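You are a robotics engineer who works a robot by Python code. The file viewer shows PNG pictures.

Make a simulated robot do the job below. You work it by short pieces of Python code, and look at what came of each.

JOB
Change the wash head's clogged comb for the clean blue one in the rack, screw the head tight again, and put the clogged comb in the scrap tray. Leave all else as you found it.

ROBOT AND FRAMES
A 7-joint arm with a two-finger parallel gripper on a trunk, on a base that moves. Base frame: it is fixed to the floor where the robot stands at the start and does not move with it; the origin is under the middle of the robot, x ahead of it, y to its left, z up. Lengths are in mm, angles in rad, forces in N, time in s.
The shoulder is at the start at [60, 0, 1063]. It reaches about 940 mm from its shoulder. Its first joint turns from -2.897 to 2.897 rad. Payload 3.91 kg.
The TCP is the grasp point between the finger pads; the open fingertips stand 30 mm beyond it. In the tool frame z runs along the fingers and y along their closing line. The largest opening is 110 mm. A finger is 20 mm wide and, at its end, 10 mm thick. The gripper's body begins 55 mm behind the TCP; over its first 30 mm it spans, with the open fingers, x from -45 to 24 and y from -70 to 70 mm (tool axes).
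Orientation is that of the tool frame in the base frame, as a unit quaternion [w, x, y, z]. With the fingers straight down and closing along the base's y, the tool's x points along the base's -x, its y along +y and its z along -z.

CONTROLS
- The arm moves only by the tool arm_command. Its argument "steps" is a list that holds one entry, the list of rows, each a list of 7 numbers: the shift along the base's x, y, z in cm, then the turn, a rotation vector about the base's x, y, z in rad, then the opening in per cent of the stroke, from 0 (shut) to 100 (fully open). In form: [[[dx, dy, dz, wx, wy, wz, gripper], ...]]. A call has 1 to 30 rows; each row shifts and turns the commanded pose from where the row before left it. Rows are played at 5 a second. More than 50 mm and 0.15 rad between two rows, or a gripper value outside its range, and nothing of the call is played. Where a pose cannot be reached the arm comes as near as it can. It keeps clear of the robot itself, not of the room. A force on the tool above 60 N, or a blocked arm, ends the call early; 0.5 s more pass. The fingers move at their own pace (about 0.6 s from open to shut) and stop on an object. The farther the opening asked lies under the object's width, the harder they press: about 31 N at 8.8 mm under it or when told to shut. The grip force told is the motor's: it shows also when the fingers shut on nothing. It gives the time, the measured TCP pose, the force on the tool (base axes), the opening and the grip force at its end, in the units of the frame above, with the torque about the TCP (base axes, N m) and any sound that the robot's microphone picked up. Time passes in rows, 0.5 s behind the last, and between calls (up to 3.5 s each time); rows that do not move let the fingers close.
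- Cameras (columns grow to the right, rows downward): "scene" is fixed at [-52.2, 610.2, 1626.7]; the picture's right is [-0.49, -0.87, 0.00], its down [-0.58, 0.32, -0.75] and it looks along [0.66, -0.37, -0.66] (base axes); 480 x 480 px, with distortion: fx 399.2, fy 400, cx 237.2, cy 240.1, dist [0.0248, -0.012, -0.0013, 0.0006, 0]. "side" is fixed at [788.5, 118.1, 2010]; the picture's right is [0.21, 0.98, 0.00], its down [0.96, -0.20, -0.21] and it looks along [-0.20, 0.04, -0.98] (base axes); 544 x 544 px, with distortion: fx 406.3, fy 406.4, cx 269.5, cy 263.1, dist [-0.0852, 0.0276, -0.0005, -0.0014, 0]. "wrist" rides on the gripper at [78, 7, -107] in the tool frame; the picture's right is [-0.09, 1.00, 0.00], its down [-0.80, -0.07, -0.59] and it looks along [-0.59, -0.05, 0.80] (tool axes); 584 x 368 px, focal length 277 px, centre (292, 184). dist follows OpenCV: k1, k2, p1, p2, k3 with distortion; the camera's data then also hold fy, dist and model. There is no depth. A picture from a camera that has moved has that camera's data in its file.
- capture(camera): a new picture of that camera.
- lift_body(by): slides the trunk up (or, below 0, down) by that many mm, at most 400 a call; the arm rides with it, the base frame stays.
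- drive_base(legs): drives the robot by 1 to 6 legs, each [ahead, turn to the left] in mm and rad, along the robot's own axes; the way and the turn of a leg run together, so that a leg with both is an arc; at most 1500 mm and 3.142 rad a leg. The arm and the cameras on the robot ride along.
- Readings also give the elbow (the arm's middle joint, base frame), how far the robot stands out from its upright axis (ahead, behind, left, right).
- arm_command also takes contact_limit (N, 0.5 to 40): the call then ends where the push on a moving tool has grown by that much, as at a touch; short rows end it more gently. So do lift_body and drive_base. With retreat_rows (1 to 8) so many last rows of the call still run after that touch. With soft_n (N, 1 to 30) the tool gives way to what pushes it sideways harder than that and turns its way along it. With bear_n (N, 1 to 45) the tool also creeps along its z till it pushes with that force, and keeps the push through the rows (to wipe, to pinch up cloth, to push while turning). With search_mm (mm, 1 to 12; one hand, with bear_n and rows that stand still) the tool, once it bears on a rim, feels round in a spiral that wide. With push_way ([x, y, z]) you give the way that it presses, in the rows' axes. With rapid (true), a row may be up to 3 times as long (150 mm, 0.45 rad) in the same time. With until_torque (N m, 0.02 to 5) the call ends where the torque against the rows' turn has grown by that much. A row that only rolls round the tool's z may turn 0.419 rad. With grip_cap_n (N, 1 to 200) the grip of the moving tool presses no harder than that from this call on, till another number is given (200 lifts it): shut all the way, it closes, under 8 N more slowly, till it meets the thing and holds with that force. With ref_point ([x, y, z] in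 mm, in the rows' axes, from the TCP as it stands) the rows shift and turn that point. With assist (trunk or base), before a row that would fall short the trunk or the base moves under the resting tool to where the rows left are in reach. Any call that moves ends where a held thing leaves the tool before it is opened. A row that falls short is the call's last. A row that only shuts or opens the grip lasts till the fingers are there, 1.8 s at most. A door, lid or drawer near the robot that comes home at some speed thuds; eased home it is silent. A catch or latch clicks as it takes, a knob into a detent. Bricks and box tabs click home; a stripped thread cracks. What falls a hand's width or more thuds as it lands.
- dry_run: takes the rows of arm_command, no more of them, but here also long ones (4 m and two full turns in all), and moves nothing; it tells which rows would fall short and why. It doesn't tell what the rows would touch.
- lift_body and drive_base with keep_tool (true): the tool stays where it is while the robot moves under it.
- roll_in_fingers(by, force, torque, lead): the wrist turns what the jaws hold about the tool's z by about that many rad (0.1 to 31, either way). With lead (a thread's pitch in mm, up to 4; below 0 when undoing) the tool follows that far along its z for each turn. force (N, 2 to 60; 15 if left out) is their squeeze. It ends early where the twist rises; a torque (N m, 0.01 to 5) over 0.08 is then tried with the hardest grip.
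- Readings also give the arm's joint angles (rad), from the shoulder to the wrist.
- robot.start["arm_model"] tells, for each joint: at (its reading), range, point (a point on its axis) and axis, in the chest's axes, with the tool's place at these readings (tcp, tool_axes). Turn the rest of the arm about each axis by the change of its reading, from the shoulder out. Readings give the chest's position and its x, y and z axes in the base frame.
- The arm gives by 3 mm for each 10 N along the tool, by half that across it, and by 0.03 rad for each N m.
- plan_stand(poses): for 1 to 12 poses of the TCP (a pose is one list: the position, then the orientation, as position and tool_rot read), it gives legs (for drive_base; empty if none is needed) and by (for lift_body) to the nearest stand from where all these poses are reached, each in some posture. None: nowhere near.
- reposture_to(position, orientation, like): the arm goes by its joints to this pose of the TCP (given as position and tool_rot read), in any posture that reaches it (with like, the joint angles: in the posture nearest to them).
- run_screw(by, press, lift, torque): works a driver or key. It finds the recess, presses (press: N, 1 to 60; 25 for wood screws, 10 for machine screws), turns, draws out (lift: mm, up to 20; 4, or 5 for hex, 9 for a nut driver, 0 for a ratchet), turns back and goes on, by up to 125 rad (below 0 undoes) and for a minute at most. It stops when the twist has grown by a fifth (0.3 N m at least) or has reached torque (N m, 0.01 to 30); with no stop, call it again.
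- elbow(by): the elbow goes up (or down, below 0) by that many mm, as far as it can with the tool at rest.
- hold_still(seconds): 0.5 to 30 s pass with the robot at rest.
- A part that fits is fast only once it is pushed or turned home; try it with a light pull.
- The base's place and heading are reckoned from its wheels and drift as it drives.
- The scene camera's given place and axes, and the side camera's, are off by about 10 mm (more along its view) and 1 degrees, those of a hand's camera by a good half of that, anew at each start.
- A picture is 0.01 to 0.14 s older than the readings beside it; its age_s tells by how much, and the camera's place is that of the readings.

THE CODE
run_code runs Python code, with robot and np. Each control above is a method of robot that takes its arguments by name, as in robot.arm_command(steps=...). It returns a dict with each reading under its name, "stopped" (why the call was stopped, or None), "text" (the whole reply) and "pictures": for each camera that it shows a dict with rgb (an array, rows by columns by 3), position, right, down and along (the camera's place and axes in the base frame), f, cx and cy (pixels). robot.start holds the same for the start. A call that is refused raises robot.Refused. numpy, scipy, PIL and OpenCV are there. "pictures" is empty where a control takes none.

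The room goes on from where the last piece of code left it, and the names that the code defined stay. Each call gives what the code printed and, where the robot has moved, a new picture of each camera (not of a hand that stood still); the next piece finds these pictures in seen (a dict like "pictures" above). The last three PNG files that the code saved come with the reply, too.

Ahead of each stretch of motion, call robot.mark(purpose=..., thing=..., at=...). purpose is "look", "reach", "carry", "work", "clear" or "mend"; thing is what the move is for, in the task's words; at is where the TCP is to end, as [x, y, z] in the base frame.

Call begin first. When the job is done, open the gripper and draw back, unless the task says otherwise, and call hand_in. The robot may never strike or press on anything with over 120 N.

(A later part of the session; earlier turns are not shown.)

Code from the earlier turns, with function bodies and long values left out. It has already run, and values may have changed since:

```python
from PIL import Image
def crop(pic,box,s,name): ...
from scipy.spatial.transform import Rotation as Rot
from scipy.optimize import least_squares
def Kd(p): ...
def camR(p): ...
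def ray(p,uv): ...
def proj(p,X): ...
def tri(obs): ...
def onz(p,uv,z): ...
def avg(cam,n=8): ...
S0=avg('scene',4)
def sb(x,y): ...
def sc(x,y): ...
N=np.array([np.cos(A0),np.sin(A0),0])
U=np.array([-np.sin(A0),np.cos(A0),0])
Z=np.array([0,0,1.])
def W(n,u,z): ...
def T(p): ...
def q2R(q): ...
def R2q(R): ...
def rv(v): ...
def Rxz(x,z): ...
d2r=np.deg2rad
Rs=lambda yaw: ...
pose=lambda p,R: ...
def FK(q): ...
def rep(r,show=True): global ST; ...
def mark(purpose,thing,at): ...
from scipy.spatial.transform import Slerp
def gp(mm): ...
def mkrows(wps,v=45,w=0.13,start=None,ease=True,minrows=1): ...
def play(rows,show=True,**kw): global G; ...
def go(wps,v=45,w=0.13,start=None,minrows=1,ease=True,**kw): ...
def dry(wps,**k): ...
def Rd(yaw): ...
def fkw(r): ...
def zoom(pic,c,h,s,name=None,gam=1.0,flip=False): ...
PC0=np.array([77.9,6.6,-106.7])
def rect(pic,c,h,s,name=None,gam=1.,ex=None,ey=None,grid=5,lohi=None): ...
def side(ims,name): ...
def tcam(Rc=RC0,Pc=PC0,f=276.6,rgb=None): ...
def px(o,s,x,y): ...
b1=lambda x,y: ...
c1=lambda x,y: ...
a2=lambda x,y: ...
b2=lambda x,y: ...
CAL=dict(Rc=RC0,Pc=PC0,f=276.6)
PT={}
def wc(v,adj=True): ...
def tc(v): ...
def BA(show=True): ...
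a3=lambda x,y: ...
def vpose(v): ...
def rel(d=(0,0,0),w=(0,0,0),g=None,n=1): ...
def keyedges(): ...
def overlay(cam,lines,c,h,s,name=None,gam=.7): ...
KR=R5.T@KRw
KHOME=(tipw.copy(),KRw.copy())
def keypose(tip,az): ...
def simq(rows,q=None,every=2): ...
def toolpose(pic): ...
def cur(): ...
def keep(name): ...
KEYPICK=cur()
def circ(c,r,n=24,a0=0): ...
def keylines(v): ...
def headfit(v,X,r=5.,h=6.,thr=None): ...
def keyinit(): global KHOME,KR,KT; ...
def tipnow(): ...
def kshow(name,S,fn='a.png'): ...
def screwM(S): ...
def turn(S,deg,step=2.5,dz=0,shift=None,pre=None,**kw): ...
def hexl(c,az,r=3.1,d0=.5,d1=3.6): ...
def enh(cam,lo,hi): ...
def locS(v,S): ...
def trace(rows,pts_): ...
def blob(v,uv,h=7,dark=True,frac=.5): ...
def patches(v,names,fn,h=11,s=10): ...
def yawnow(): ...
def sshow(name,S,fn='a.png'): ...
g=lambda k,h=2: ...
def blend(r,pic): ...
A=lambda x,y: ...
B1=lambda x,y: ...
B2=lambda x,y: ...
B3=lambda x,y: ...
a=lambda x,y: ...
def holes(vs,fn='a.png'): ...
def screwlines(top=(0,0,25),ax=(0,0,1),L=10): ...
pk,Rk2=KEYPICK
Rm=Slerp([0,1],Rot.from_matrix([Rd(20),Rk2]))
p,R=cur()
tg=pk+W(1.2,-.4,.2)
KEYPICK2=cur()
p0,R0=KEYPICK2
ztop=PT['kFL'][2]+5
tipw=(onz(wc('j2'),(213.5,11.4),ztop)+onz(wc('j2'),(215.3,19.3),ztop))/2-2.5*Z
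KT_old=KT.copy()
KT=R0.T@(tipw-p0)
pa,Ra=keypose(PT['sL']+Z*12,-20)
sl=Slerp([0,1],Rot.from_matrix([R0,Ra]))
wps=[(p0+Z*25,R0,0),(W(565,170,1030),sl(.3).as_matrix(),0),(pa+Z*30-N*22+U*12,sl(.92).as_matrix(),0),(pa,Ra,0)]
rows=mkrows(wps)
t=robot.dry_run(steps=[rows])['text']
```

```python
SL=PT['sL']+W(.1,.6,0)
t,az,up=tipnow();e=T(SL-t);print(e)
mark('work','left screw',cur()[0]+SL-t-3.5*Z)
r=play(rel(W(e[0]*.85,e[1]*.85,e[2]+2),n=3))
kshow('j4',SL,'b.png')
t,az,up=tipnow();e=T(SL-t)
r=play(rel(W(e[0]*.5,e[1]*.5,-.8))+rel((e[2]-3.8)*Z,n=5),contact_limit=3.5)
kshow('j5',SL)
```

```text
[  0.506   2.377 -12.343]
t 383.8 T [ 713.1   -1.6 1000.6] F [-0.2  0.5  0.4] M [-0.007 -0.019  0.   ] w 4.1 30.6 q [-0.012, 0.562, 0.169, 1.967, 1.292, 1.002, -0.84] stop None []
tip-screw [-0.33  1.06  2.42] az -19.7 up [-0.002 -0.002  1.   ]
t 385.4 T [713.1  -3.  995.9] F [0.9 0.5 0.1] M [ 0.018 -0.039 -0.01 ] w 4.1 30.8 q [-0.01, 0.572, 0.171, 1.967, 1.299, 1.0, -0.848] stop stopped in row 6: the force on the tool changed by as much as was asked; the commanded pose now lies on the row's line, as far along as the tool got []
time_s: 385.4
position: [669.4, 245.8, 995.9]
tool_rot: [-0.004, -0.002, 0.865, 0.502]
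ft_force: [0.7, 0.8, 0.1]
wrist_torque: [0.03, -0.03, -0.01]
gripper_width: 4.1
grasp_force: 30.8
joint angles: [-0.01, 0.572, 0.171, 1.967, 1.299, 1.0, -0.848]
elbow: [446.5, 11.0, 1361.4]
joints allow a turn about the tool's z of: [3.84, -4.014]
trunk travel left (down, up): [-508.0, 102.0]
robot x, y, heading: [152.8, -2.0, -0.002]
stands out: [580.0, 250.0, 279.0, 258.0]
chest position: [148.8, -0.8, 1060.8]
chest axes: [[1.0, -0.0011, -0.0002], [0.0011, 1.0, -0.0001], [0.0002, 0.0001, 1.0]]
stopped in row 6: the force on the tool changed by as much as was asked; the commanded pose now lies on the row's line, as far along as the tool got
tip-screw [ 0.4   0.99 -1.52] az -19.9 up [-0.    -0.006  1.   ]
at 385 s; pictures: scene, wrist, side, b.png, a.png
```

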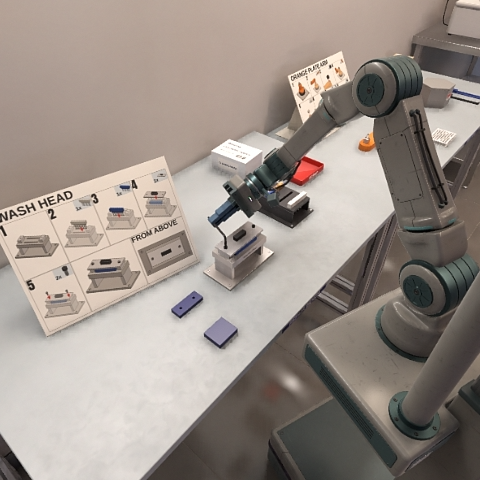

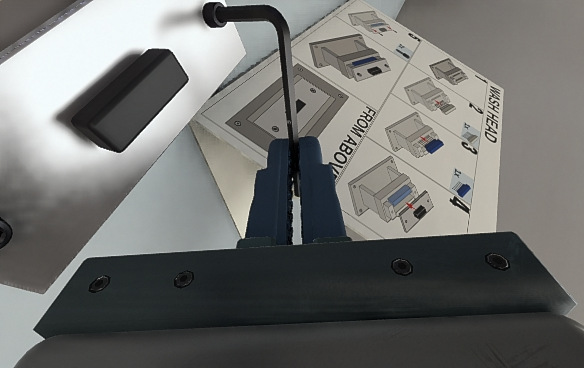

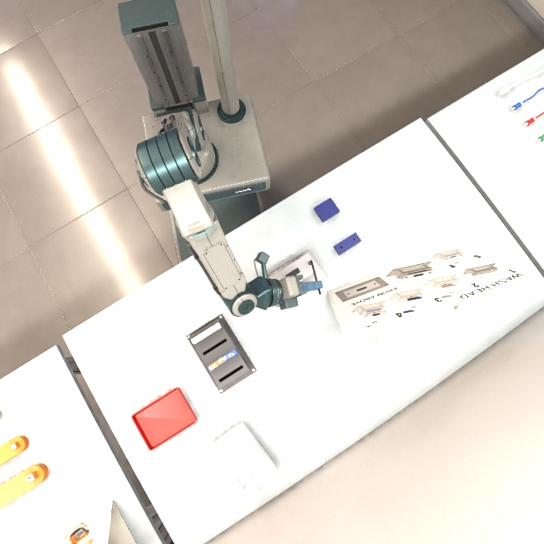

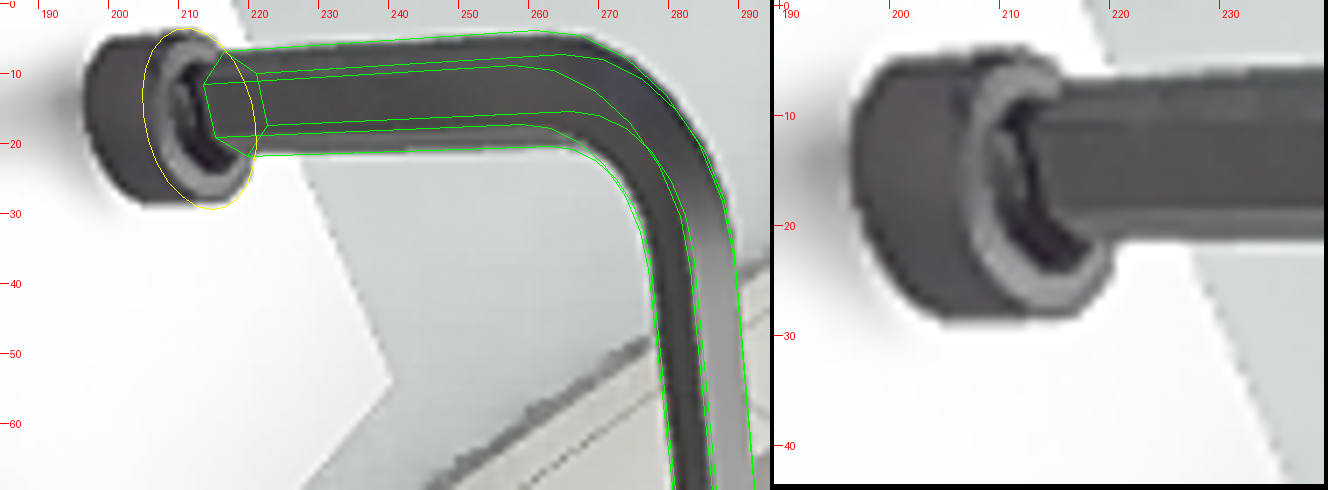

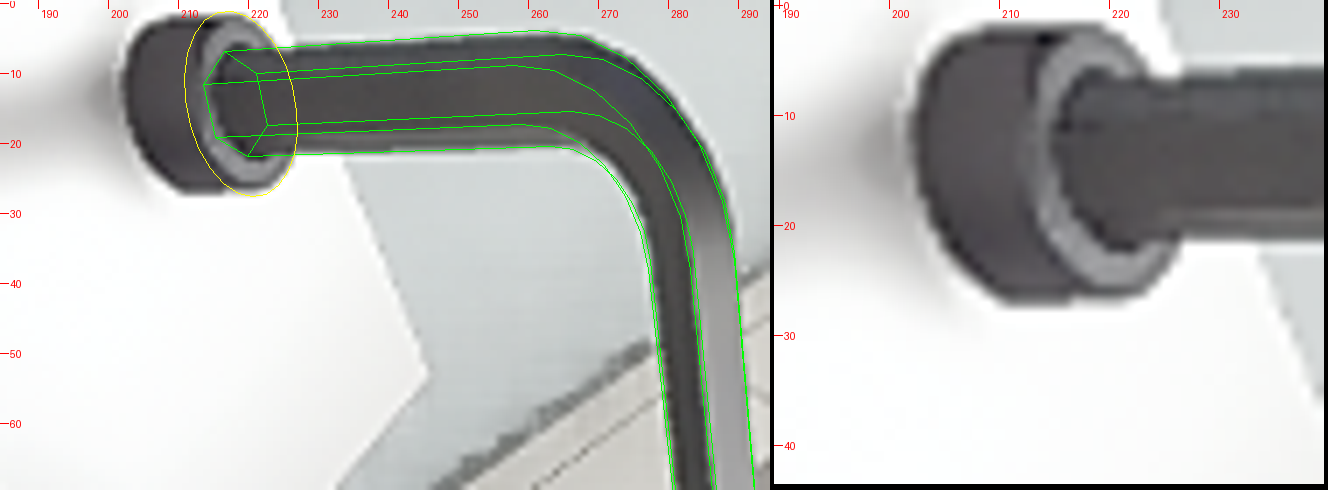

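```python
p,R=cur();t=tipnow()[0]
r=play(rel(W(-.25,-.7,.2))+rel(-3.8*Z,Z*d2r(-2),n=4),contact_limit=3.5,ref_point=[float(x) for x in t-p])
kshow('j6',SL)
```

```text
t 386.7 T [710.2  -4.2 992.4] F [0.5 0.1 1.8] M [ 0.159  0.112 -0.01 ] w 4.1 30.8 q [-0.003, 0.564, 0.173, 1.993, 1.337, 0.976, -0.873] stop None []
tip-screw [ 0.44  0.21 -4.01] az -21.9 up [-0.006 -0.003  1.   ]
at 387 s; pictures: scene, wrist, side, a.png
```

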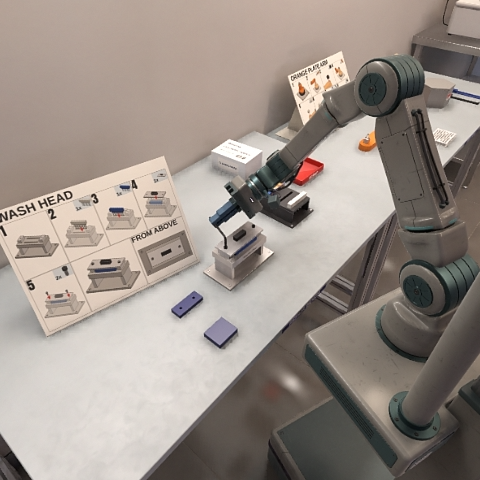

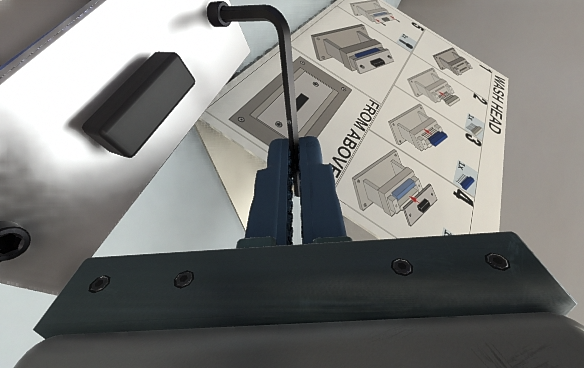

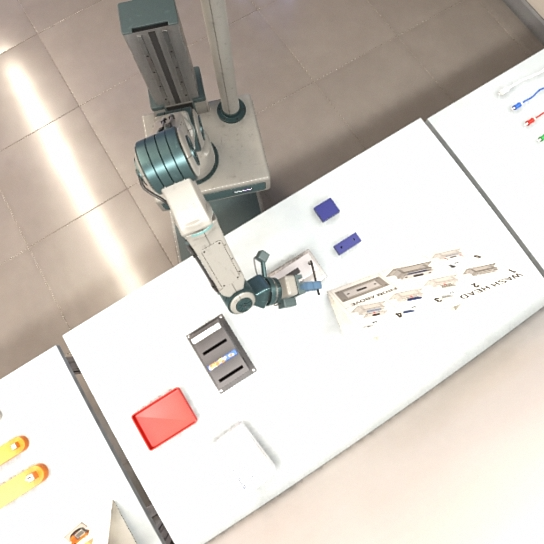

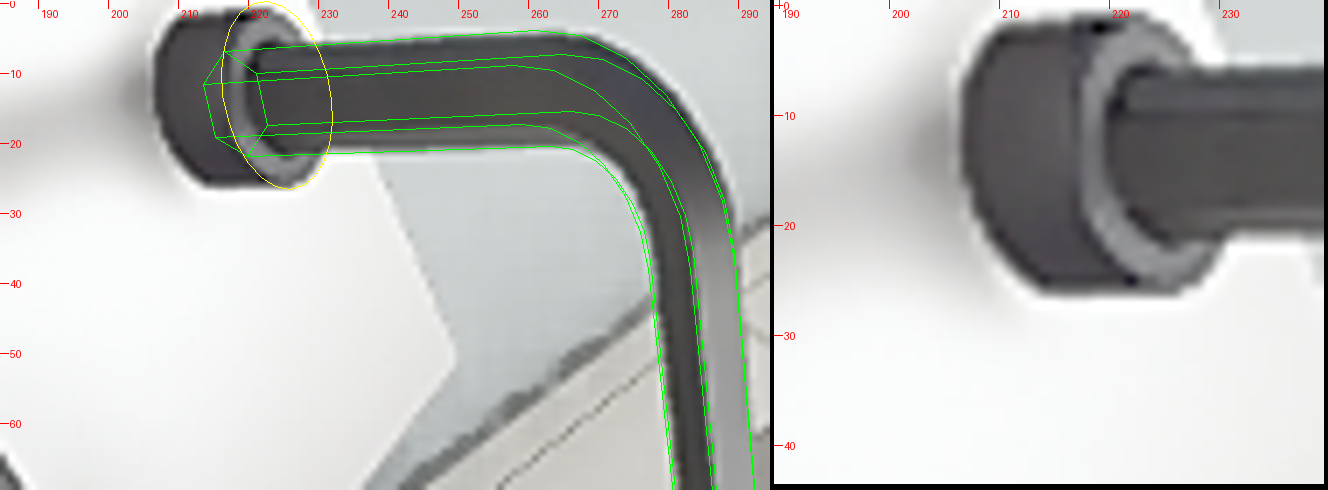

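```python
SL=SL+W(.3,.2,0)
r=turn(SL,-9,step=3)
for i in range(4):
    if abs(screwM(SL)[2])>.3 or r['stopped']: break
    r=turn(SL,-4,step=2)
kshow('j7',SL)
overlay(tc('j7'),[KT+e@KR.T for e in keyedges()],(270,105),(80,105),5,'b.png')
```

```text
t 387.6 T [704.2 -11.7 993.2] F [ 2.3 -0.3  2.6] M [ 0.132 -0.017 -0.02 ] w 4.1 31.1 q [0.016, 0.513, 0.185, 2.103, 1.508, 0.89, -0.944] stop None []
  M about screw [ 0.012 -0.046  0.084] tip-screw [ 0.53  1.4  -4.46] az -30.7
t 388.5 T [700.9 -16.1 993. ] F [3.7 1.5 3.2] M [ 0.11  -0.105  0.   ] w 4.1 31.3 q [0.021, 0.489, 0.188, 2.152, 1.597, 0.857, -0.986] stop None []
  M about screw [-0.131 -0.098  0.272] tip-screw [ 0.76  0.61 -4.54] az -34.7
t 389.3 T [695.7 -18.  994.1] F [1.6 0.4 3.7] M [ 0.115 -0.064  0.05 ] w 4.1 30.7 q [0.021, 0.461, 0.192, 2.204, 1.7, 0.822, -1.038] stop None []
  M about screw [-0.114 -0.141  0.158] tip-screw [ 0.68  0.83 -4.1 ] az -38.8
t 390.0 T [692.4 -19.9 992.5] F [4.4 0.5 3.3] M [ 0.06  -0.182  0.   ] w 4.1 30.7 q [0.016, 0.438, 0.192, 2.246, 1.796, 0.792, -1.077] stop None []
  M about screw [-0.156 -0.122  0.283] tip-screw [ 1.33  0.33 -4.46] az -42.8
t 390.7 T [688.5 -23.4 993.2] F [3.8 1.8 2.4] M [-0.047 -0.185  0.02 ] w 4.1 31.4 q [0.007, 0.415, 0.19, 2.292, 1.908, 0.775, -1.133] stop None []
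  M about screw [-0.273 -0.108  0.316] tip-screw [ 1.53  0.29 -3.85] az -46.8
tip-screw [ 1.53  0.29 -3.85] az -46.8 up [-0.01   0.003  1.   ]
b.png origin [190   0] 5
at 391 s; pictures: scene, wrist, side, a.png, b.png
```

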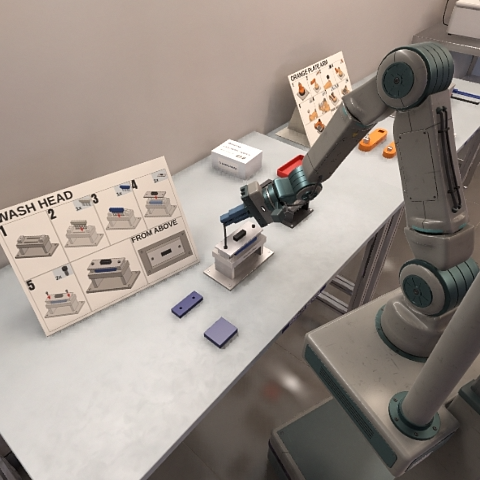

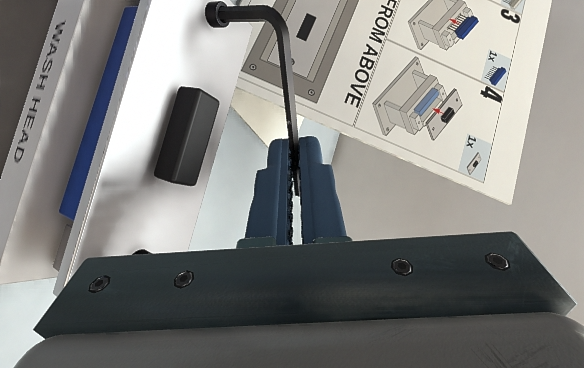

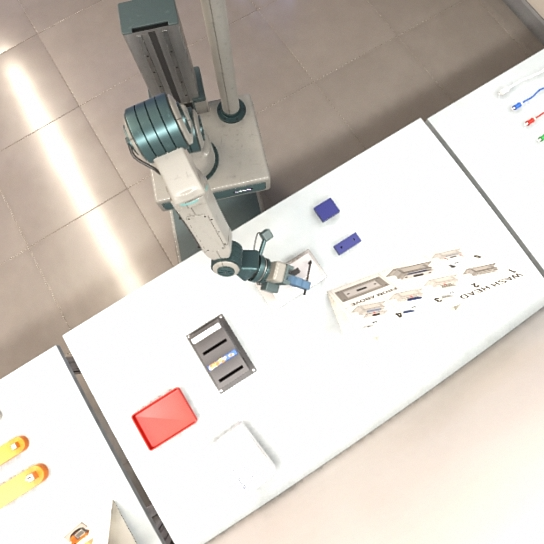

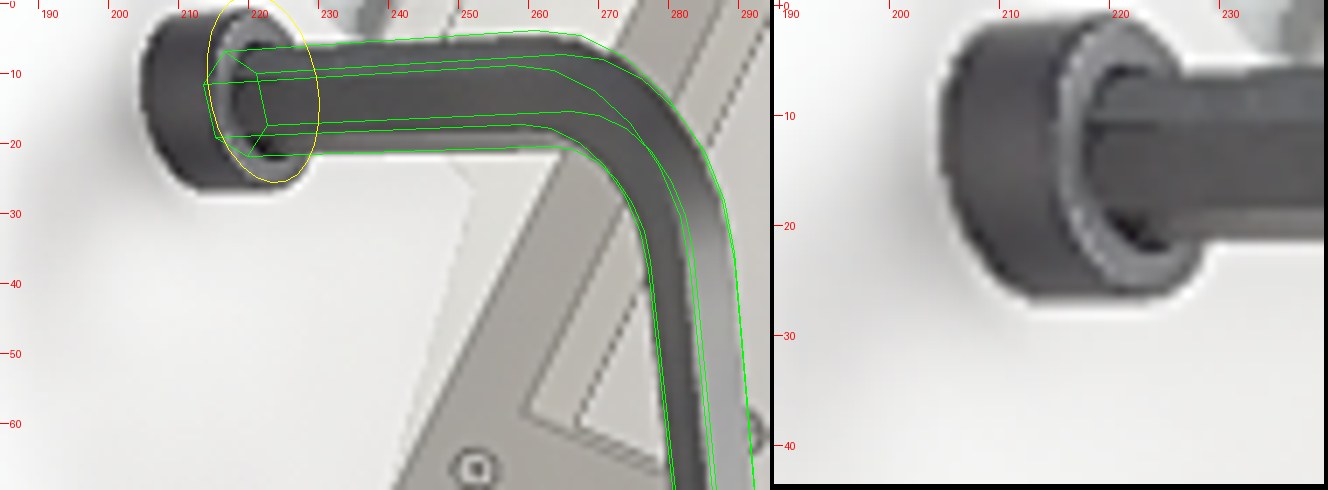

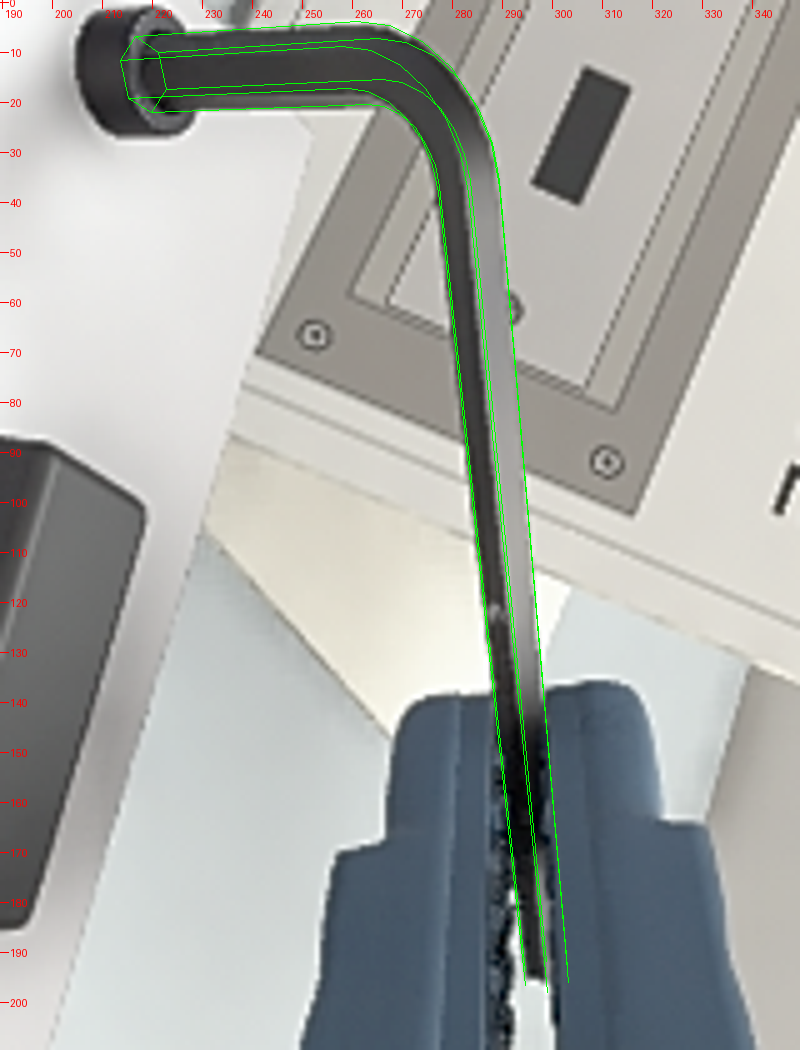

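```python
ims=[]
for i in range(3):
    r=turn(SL,-6,step=2)
    keep(f'j8{i}');ims.append(overlay(tc(f'j8{i}'),[KT+e@KR.T for e in keyedges()],(252,105),(55,105),4))
    if abs(screwM(SL)[2])>.8 or r['stopped']: break
side(ims,'a.png')
```

```text
t 391.7 T [681.1 -26.1 993.8] F [4.9 1.8 1.8] M [-0.052 -0.226 -0.01 ] w 4.1 30.7 q [-0.019, 0.382, 0.182, 2.358, 2.087, 0.754, -1.216] stop None []
  M about screw [-0.245 -0.066  0.359] tip-screw [ 1.36  0.45 -3.77] az -52.9
t 392.7 T [675.1 -27.  994.1] F [4.8 1.3 3. ] M [-0.125 -0.22   0.09 ] w 4.1 30.5 q [-0.059, 0.353, 0.169, 2.414, 2.267, 0.737, -1.293] stop None []
  M about screw [-0.381 -0.077  0.433] tip-screw [ 1.24  0.44 -4.3 ] az -58.6
t 393.8 T [667.4 -30.1 993.5] F [7.6 1.7 1.9] M [-0.127 -0.198  0.02 ] w 4.1 31.5 q [-0.115, 0.325, 0.152, 2.471, 2.478, 0.74, -1.386] stop None []
  M about screw [-0.329  0.092  0.567] tip-screw [ 2.14  0.15 -4.09] az -64.9
at 394 s; pictures: scene, wrist, side, a.png
```

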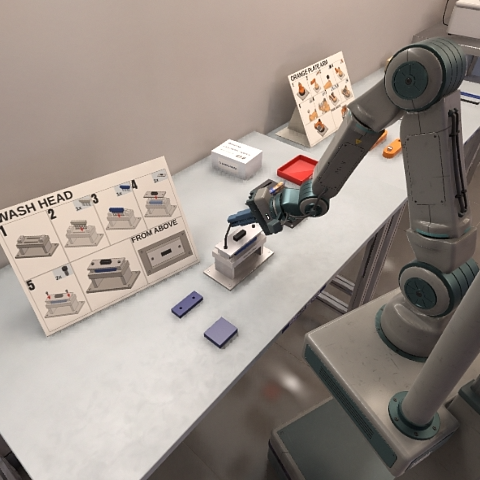

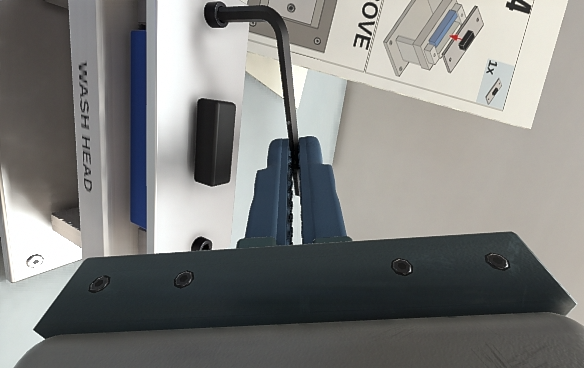

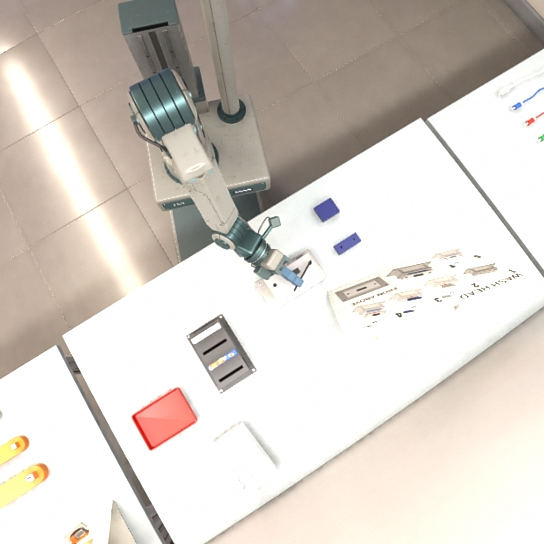

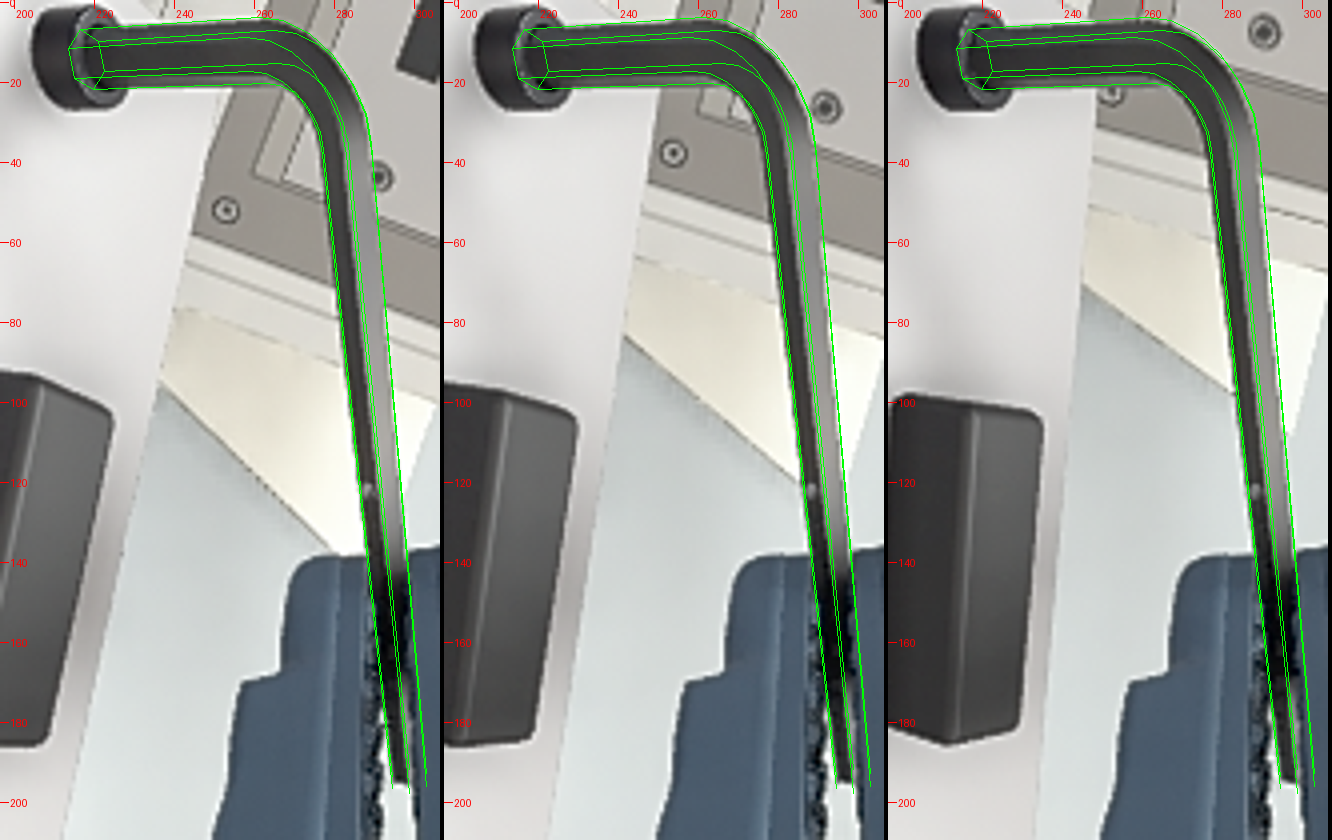

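```python
r=turn(SL,6,step=3,shift=W(-.5,0,.3))
r=play(rel(4*Z)+rel(12*Z,n=2),contact_limit=8)
kshow('j9',PT['sL'])
side([rect(wc('j9'),PT['sL'],7,24,gam=.6,grid=2,lohi=(0,150)),rect(wc('j9'),PT['sR'],7,24,gam=.6,grid=2,lohi=(0,150)),rect(wc('j6'),PT['sR'],7,24,gam=.6,grid=2,lohi=(0,70)),rect(wc('i3'),PT['sR'],7,24,gam=.6,grid=2,lohi=(0,120))],'b.png')
X,e=tri([(wc('k6'),(492,97)),(wc('k1'),(505,147))]);print('card top right',T(X),e)
X,e=tri([(wc('k6'),(177,119)),(wc('k7'),(245,85))]);print('card bottom right',T(X),e)
```

```text
t 394.6 T [673.4 -28.8 993.7] F [ 2.  -1.3  0.6] M [ 0.024 -0.051 -0.12 ] w 4.1 30.9 q [-0.061, 0.349, 0.166, 2.419, 2.267, 0.733, -1.283] stop None []
  M about screw [ 0.035  0.02  -0.005] tip-screw [-0.23 -0.44 -4.5 ] az -59.1
t 395.7 T [ 673.4  -29.5 1008.7] F [ 0.2  0.2 -0.6] M [-0.005 -0.041 -0.05 ] w 4.1 31.4 q [-0.049, 0.304, 0.175, 2.412, 2.211, 0.703, -1.215] stop None []
tip-screw [-0.6  -0.2  11.02] az -58.8 up [0.002 0.004 1.   ]
card top right [ 654.651    0.486 1075.91 ] [5.89, 5.89]
card bottom right [739.598  49.653 856.883] [1.46, 1.46]
at 396 s; pictures: scene, wrist, side, a.png, b.png
```

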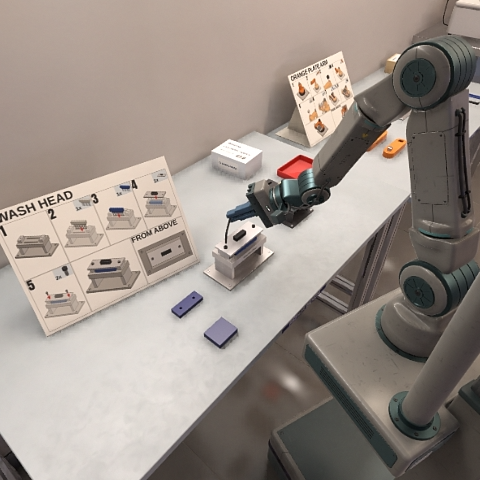

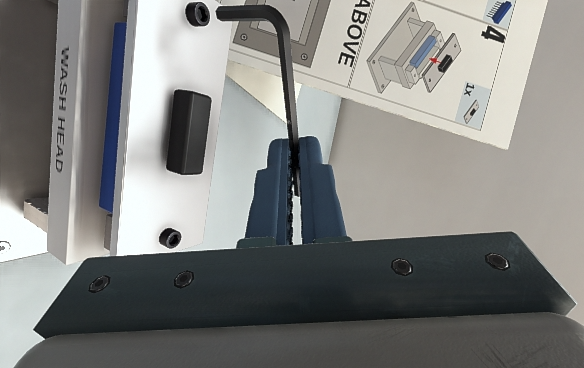

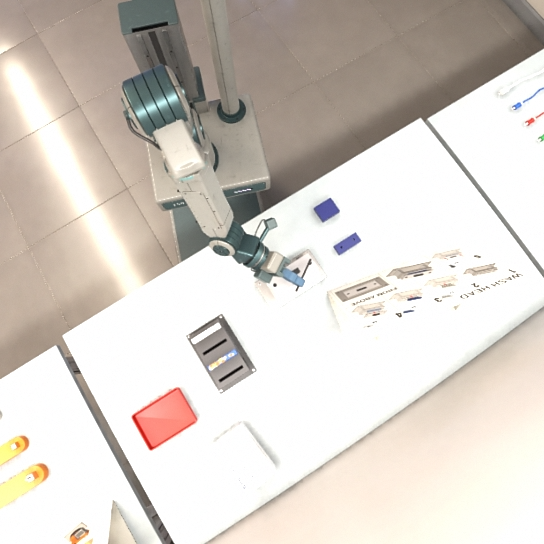

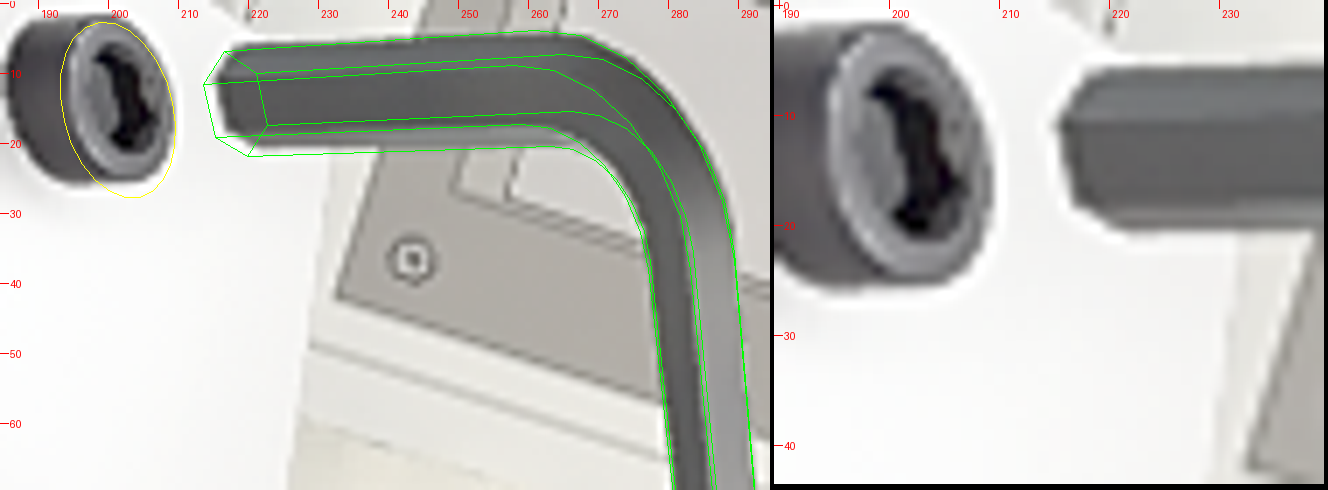

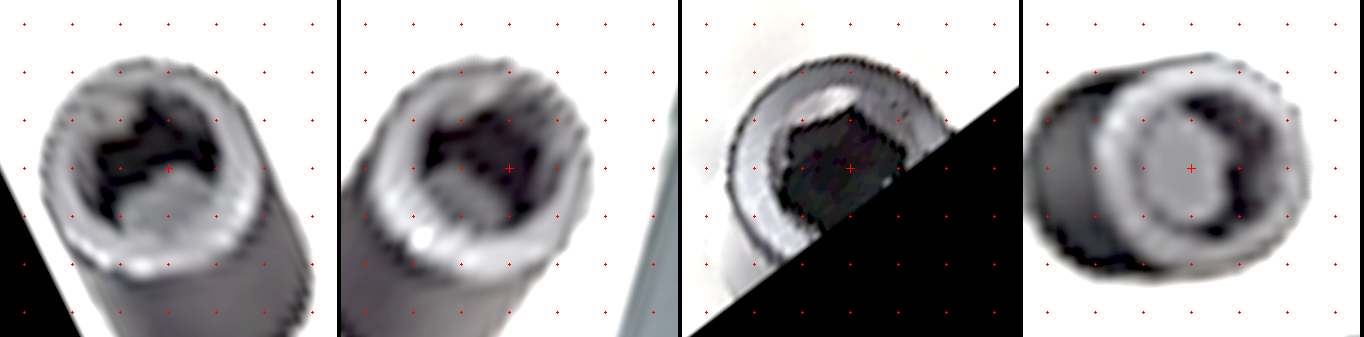

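```python
side([zoom(wc(v),(292,160),(14,45),10,gam=.5) for v in ('j2','j3','j9')],'a.png')
a_=[overlay(tc(v),[],(252,22),(42,22),14,gam=.55) for v in ('j3','j9')]
o=Image.new('RGB',(a_[0].width,a_[0].height*2));o.paste(a_[0],(0,0));o.paste(a_[1],(0,a_[0].height));o.save('b.png')
X,e=tri([(wc('k7'),(484,236)),(wc('k1'),(505,147))]);print('card top right?',T(X),e)
X,e=tri([(wc('k4'),(521,192)),(wc('k1'),(505,147)),(S0,(163.5,155.5))]);print('card top right',T(X),e)
```

```text
card top right? [ 828.553   12.04  1104.522] [2.45, 2.45]
card top right [ 897.342   18.257 1117.013] [1.64, 1.93, 2.24]
at 396 s; pictures: a.png, b.png
```

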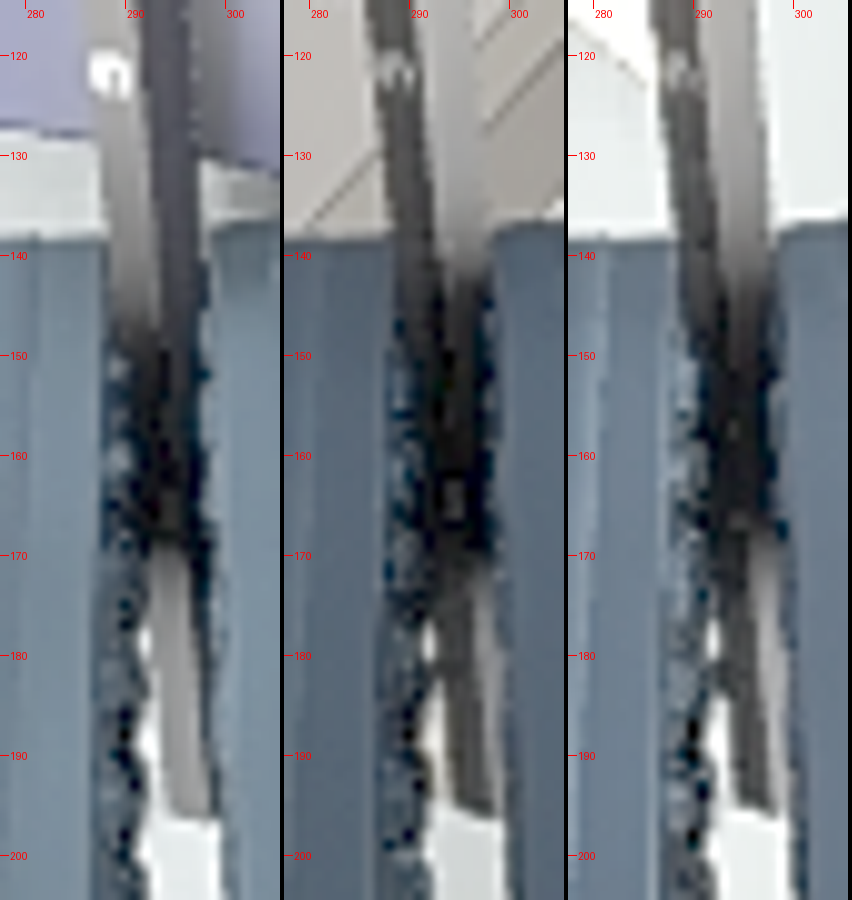

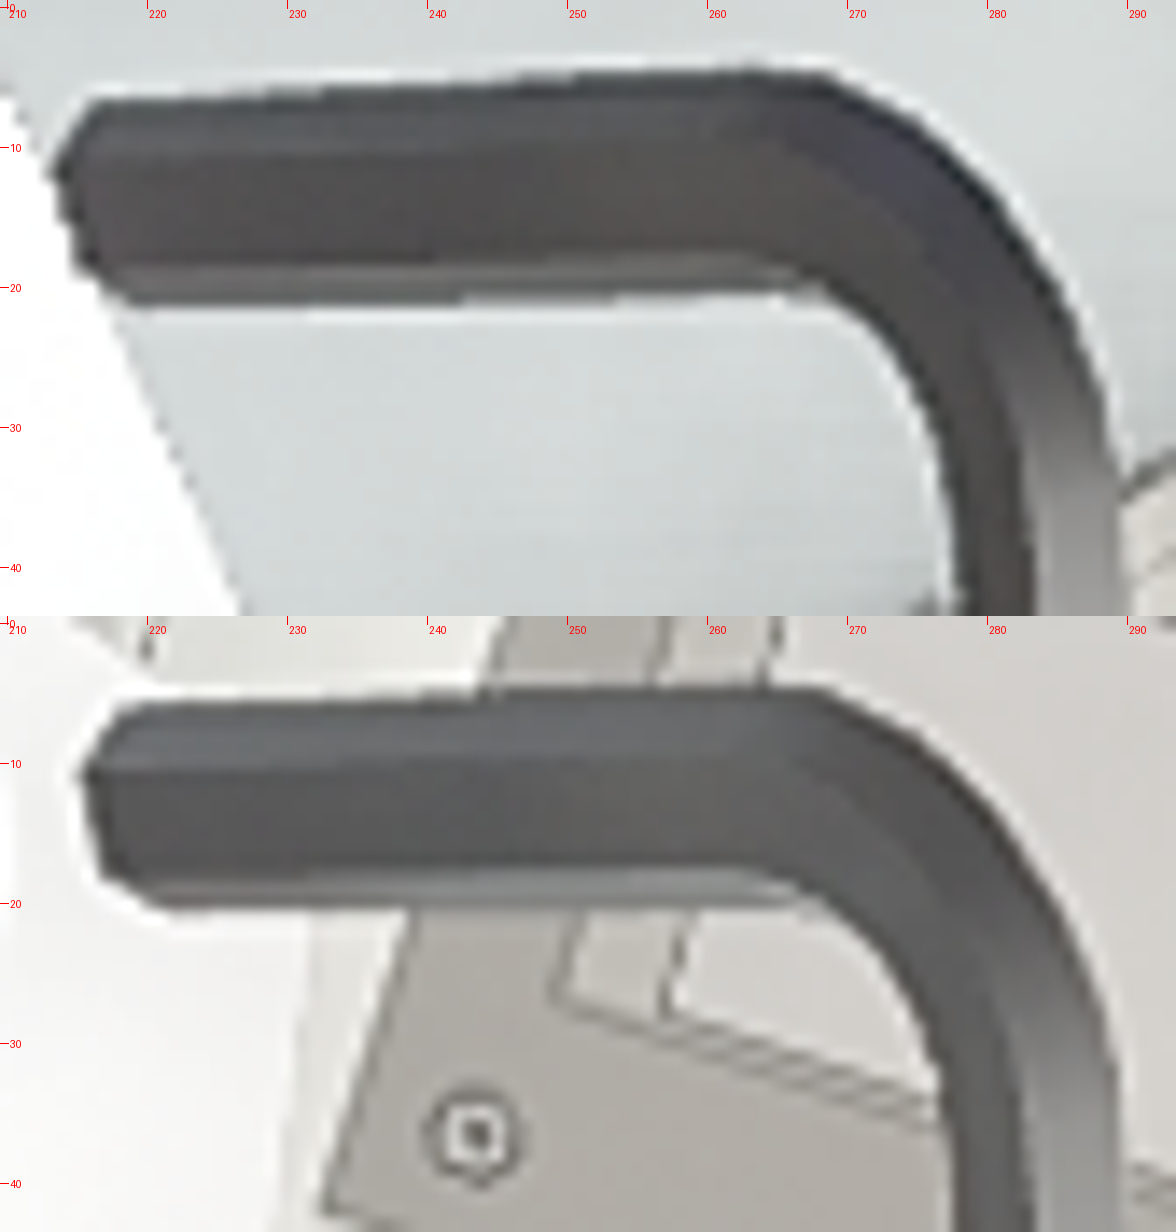

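```python
def refit(dtip,dbend,dlong,ddot,dend):
    global KT,KR
    fk=np.array([[0,2.5,0],[0,0,24],[12,0,33],[45.3,2.5,33],[93,0,33]])*[1,-1,1];P0=KT+fk@KR.T;cam=tcam(CAL['Rc'],CAL['Pc'],CAL['f']);u0=proj(cam,P0);g0=KT+KR@np.array([68,0,33])
    def res(x):
        d=proj(cam,g0+(P0-g0)@rv(x[:3]).T+[x[3],0,x[4]])-u0
        return np.r_[(d[0]-dtip)/.2,(d[1,1]-dbend)/.2,(d[2,0]-dlong)/.2,(d[3]-ddot)/.3,(d[4]-dend)/.3,x[:3]/[.06,.02,.01],x[3:]/.7]
    x=least_squares(res,np.zeros(5)).x;print('fit',x)
    KT=g0+rv(x[:3])@(KT-g0)+[x[3],0,x[4]];KR=rv(x[:3])@KR;print(KT)
KT2,KR2=KT.copy(),KR.copy()
refit((2.0,-.85),.2,-.1,(-.1,.1),(0,-.2))
SR=PT['sR']+W(0,.7,0)
pb,Rb=keypose(SR+Z*10,47.6)
wps=[(*keypose(W(656,28,975),-48),0),(*keypose(W(656,-62,976),36),0),(pb,Rb,0)]
rows=mkrows(wps);t=robot.dry_run(steps=[rows])['text'];print(len(rows),t)
if 'every row' in t:
    mark('carry','hex key to the right screw',pb)
    r=play(rows)
    kshow('l1',PT['sR'])
    side([rect(wc('l1'),PT['sR'],7,24,gam=.6,grid=2,lohi=(0,110))],'b.png')
```

```text
fit [-0.051  0.012  0.    -0.053  0.065]
[ 67.907 -27.55   41.586]
16 every row is in reach
t 399.4 T [ 715.6  -36.7 1007.1] F [0.6 0.7 0. ] M [ 0.019 -0.007 -0.05 ] w 4.1 31.4 q [-0.106, 0.944, 0.239, 1.154, 0.422, 1.85, -0.904] stop None []
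tip-screw [-0.07  1.03  9.67] az 47.5 up [ 0.003 -0.002  1.   ]
at 399 s; pictures: scene, wrist, side, a.png, b.png
```

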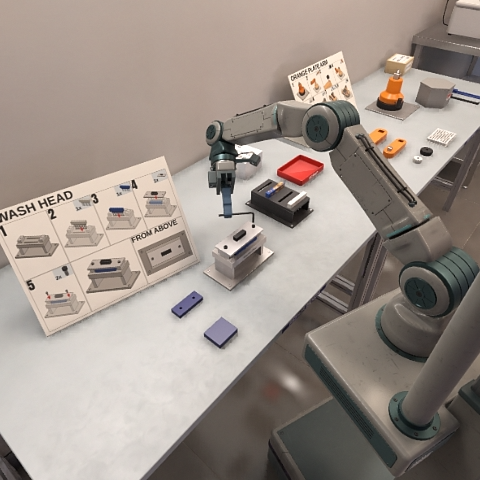

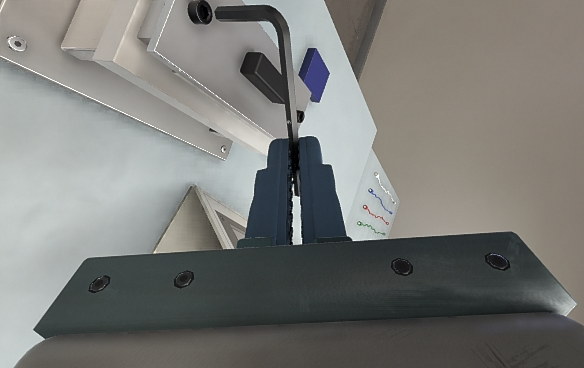

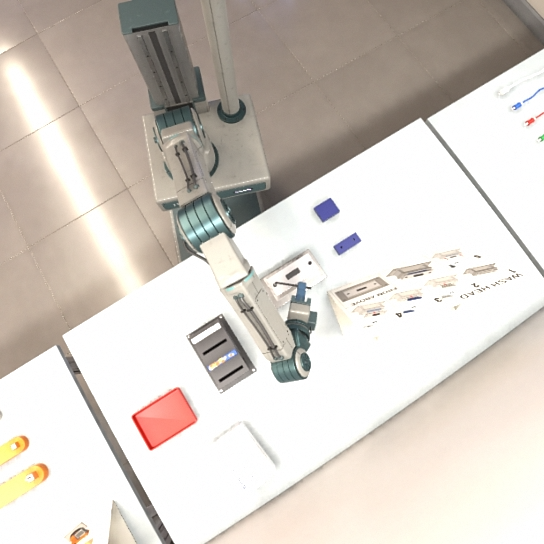

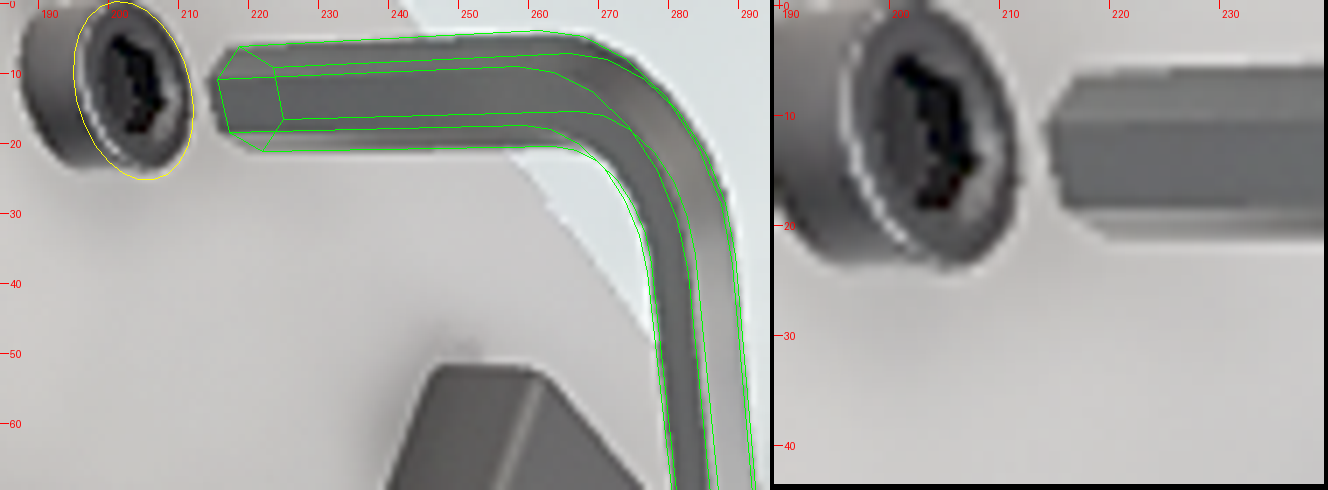

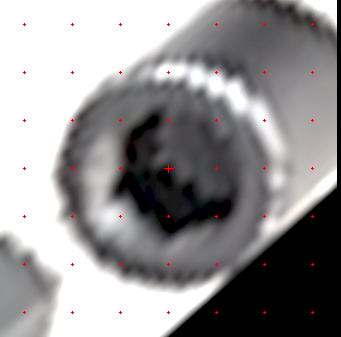

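```python
refit((-1.2,.3),0,0,(0,0),(0,0))
SR=PT['sR']+W(-.45,.2,0)
pb,Rb=keypose(SR+Z*2,47.6)
mark('work','right screw',pb-5.5*Z)
r=go([(pb,Rb,0)],v=3,ease=False)
kshow('l2',SR,'b.png')
t,az,up=tipnow();e=T(SR-t)
r=play(rel(W(e[0]*.5,e[1]*.5,-.8))+rel((e[2]-3.8)*Z,n=5),contact_limit=3.5)
kshow('l3',SR)
```

```text
fit [ 0.024 -0.001 -0.     0.022 -0.023]
[ 67.9   -27.991  40.947]
t 400.3 T [ 716.   -36.7 1000.1] F [-0.7 -0.6 -1.4] M [ 0.015 -0.016  0.01 ] w 4.1 30.7 q [-0.101, 0.963, 0.243, 1.154, 0.424, 1.852, -0.915] stop None []
tip-screw [-0.2   0.48  1.79] az 47.7 up [-0.003 -0.003  1.   ]
t 402.2 T [716.1 -36.6 997.3] F [ 0.3  1.6 -1.8] M [ 0.09  -0.044 -0.09 ] w 4.1 31.0 q [-0.099, 0.965, 0.243, 1.157, 0.424, 1.845, -0.918] stop stopped in row 6: the force on the tool changed by as much as was asked; the commanded pose now lies on the row's line, as far along as the tool got []
time_s: 402.2
position: [684.0, 215.3, 997.3]
tool_rot: [-0.265, -0.486, 0.725, 0.41]
ft_force: [-0.3, 1.6, -1.8]
wrist_torque: [0.1, -0.01, -0.09]
gripper_width: 4.1
grasp_force: 31.0
joint angles: [-0.099, 0.965, 0.243, 1.157, 0.424, 1.845, -0.918]
elbow: [539.4, 42.3, 1248.5]
joints allow a turn about the tool's z of: [4.189, -2.967]
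trunk travel left (down, up): [-508.0, 102.0]
robot x, y, heading: [152.8, -2.0, -0.002]
stands out: [750.0, 250.0, 258.0, 258.0]
chest position: [148.8, -0.7, 1060.8]
chest axes: [[1.0, -0.0009, -0.0001], [0.0009, 1.0, -0.0003], [0.0001, 0.0003, 1.0]]
stopped in row 6: the force on the tool changed by as much as was asked; the commanded pose now lies on the row's line, as far along as the tool got
tip-screw [-0.25  0.48 -1.  ] az 47.5 up [-0.005 -0.005  1.   ]
at 402 s; pictures: scene, wrist, side, b.png, a.png
```

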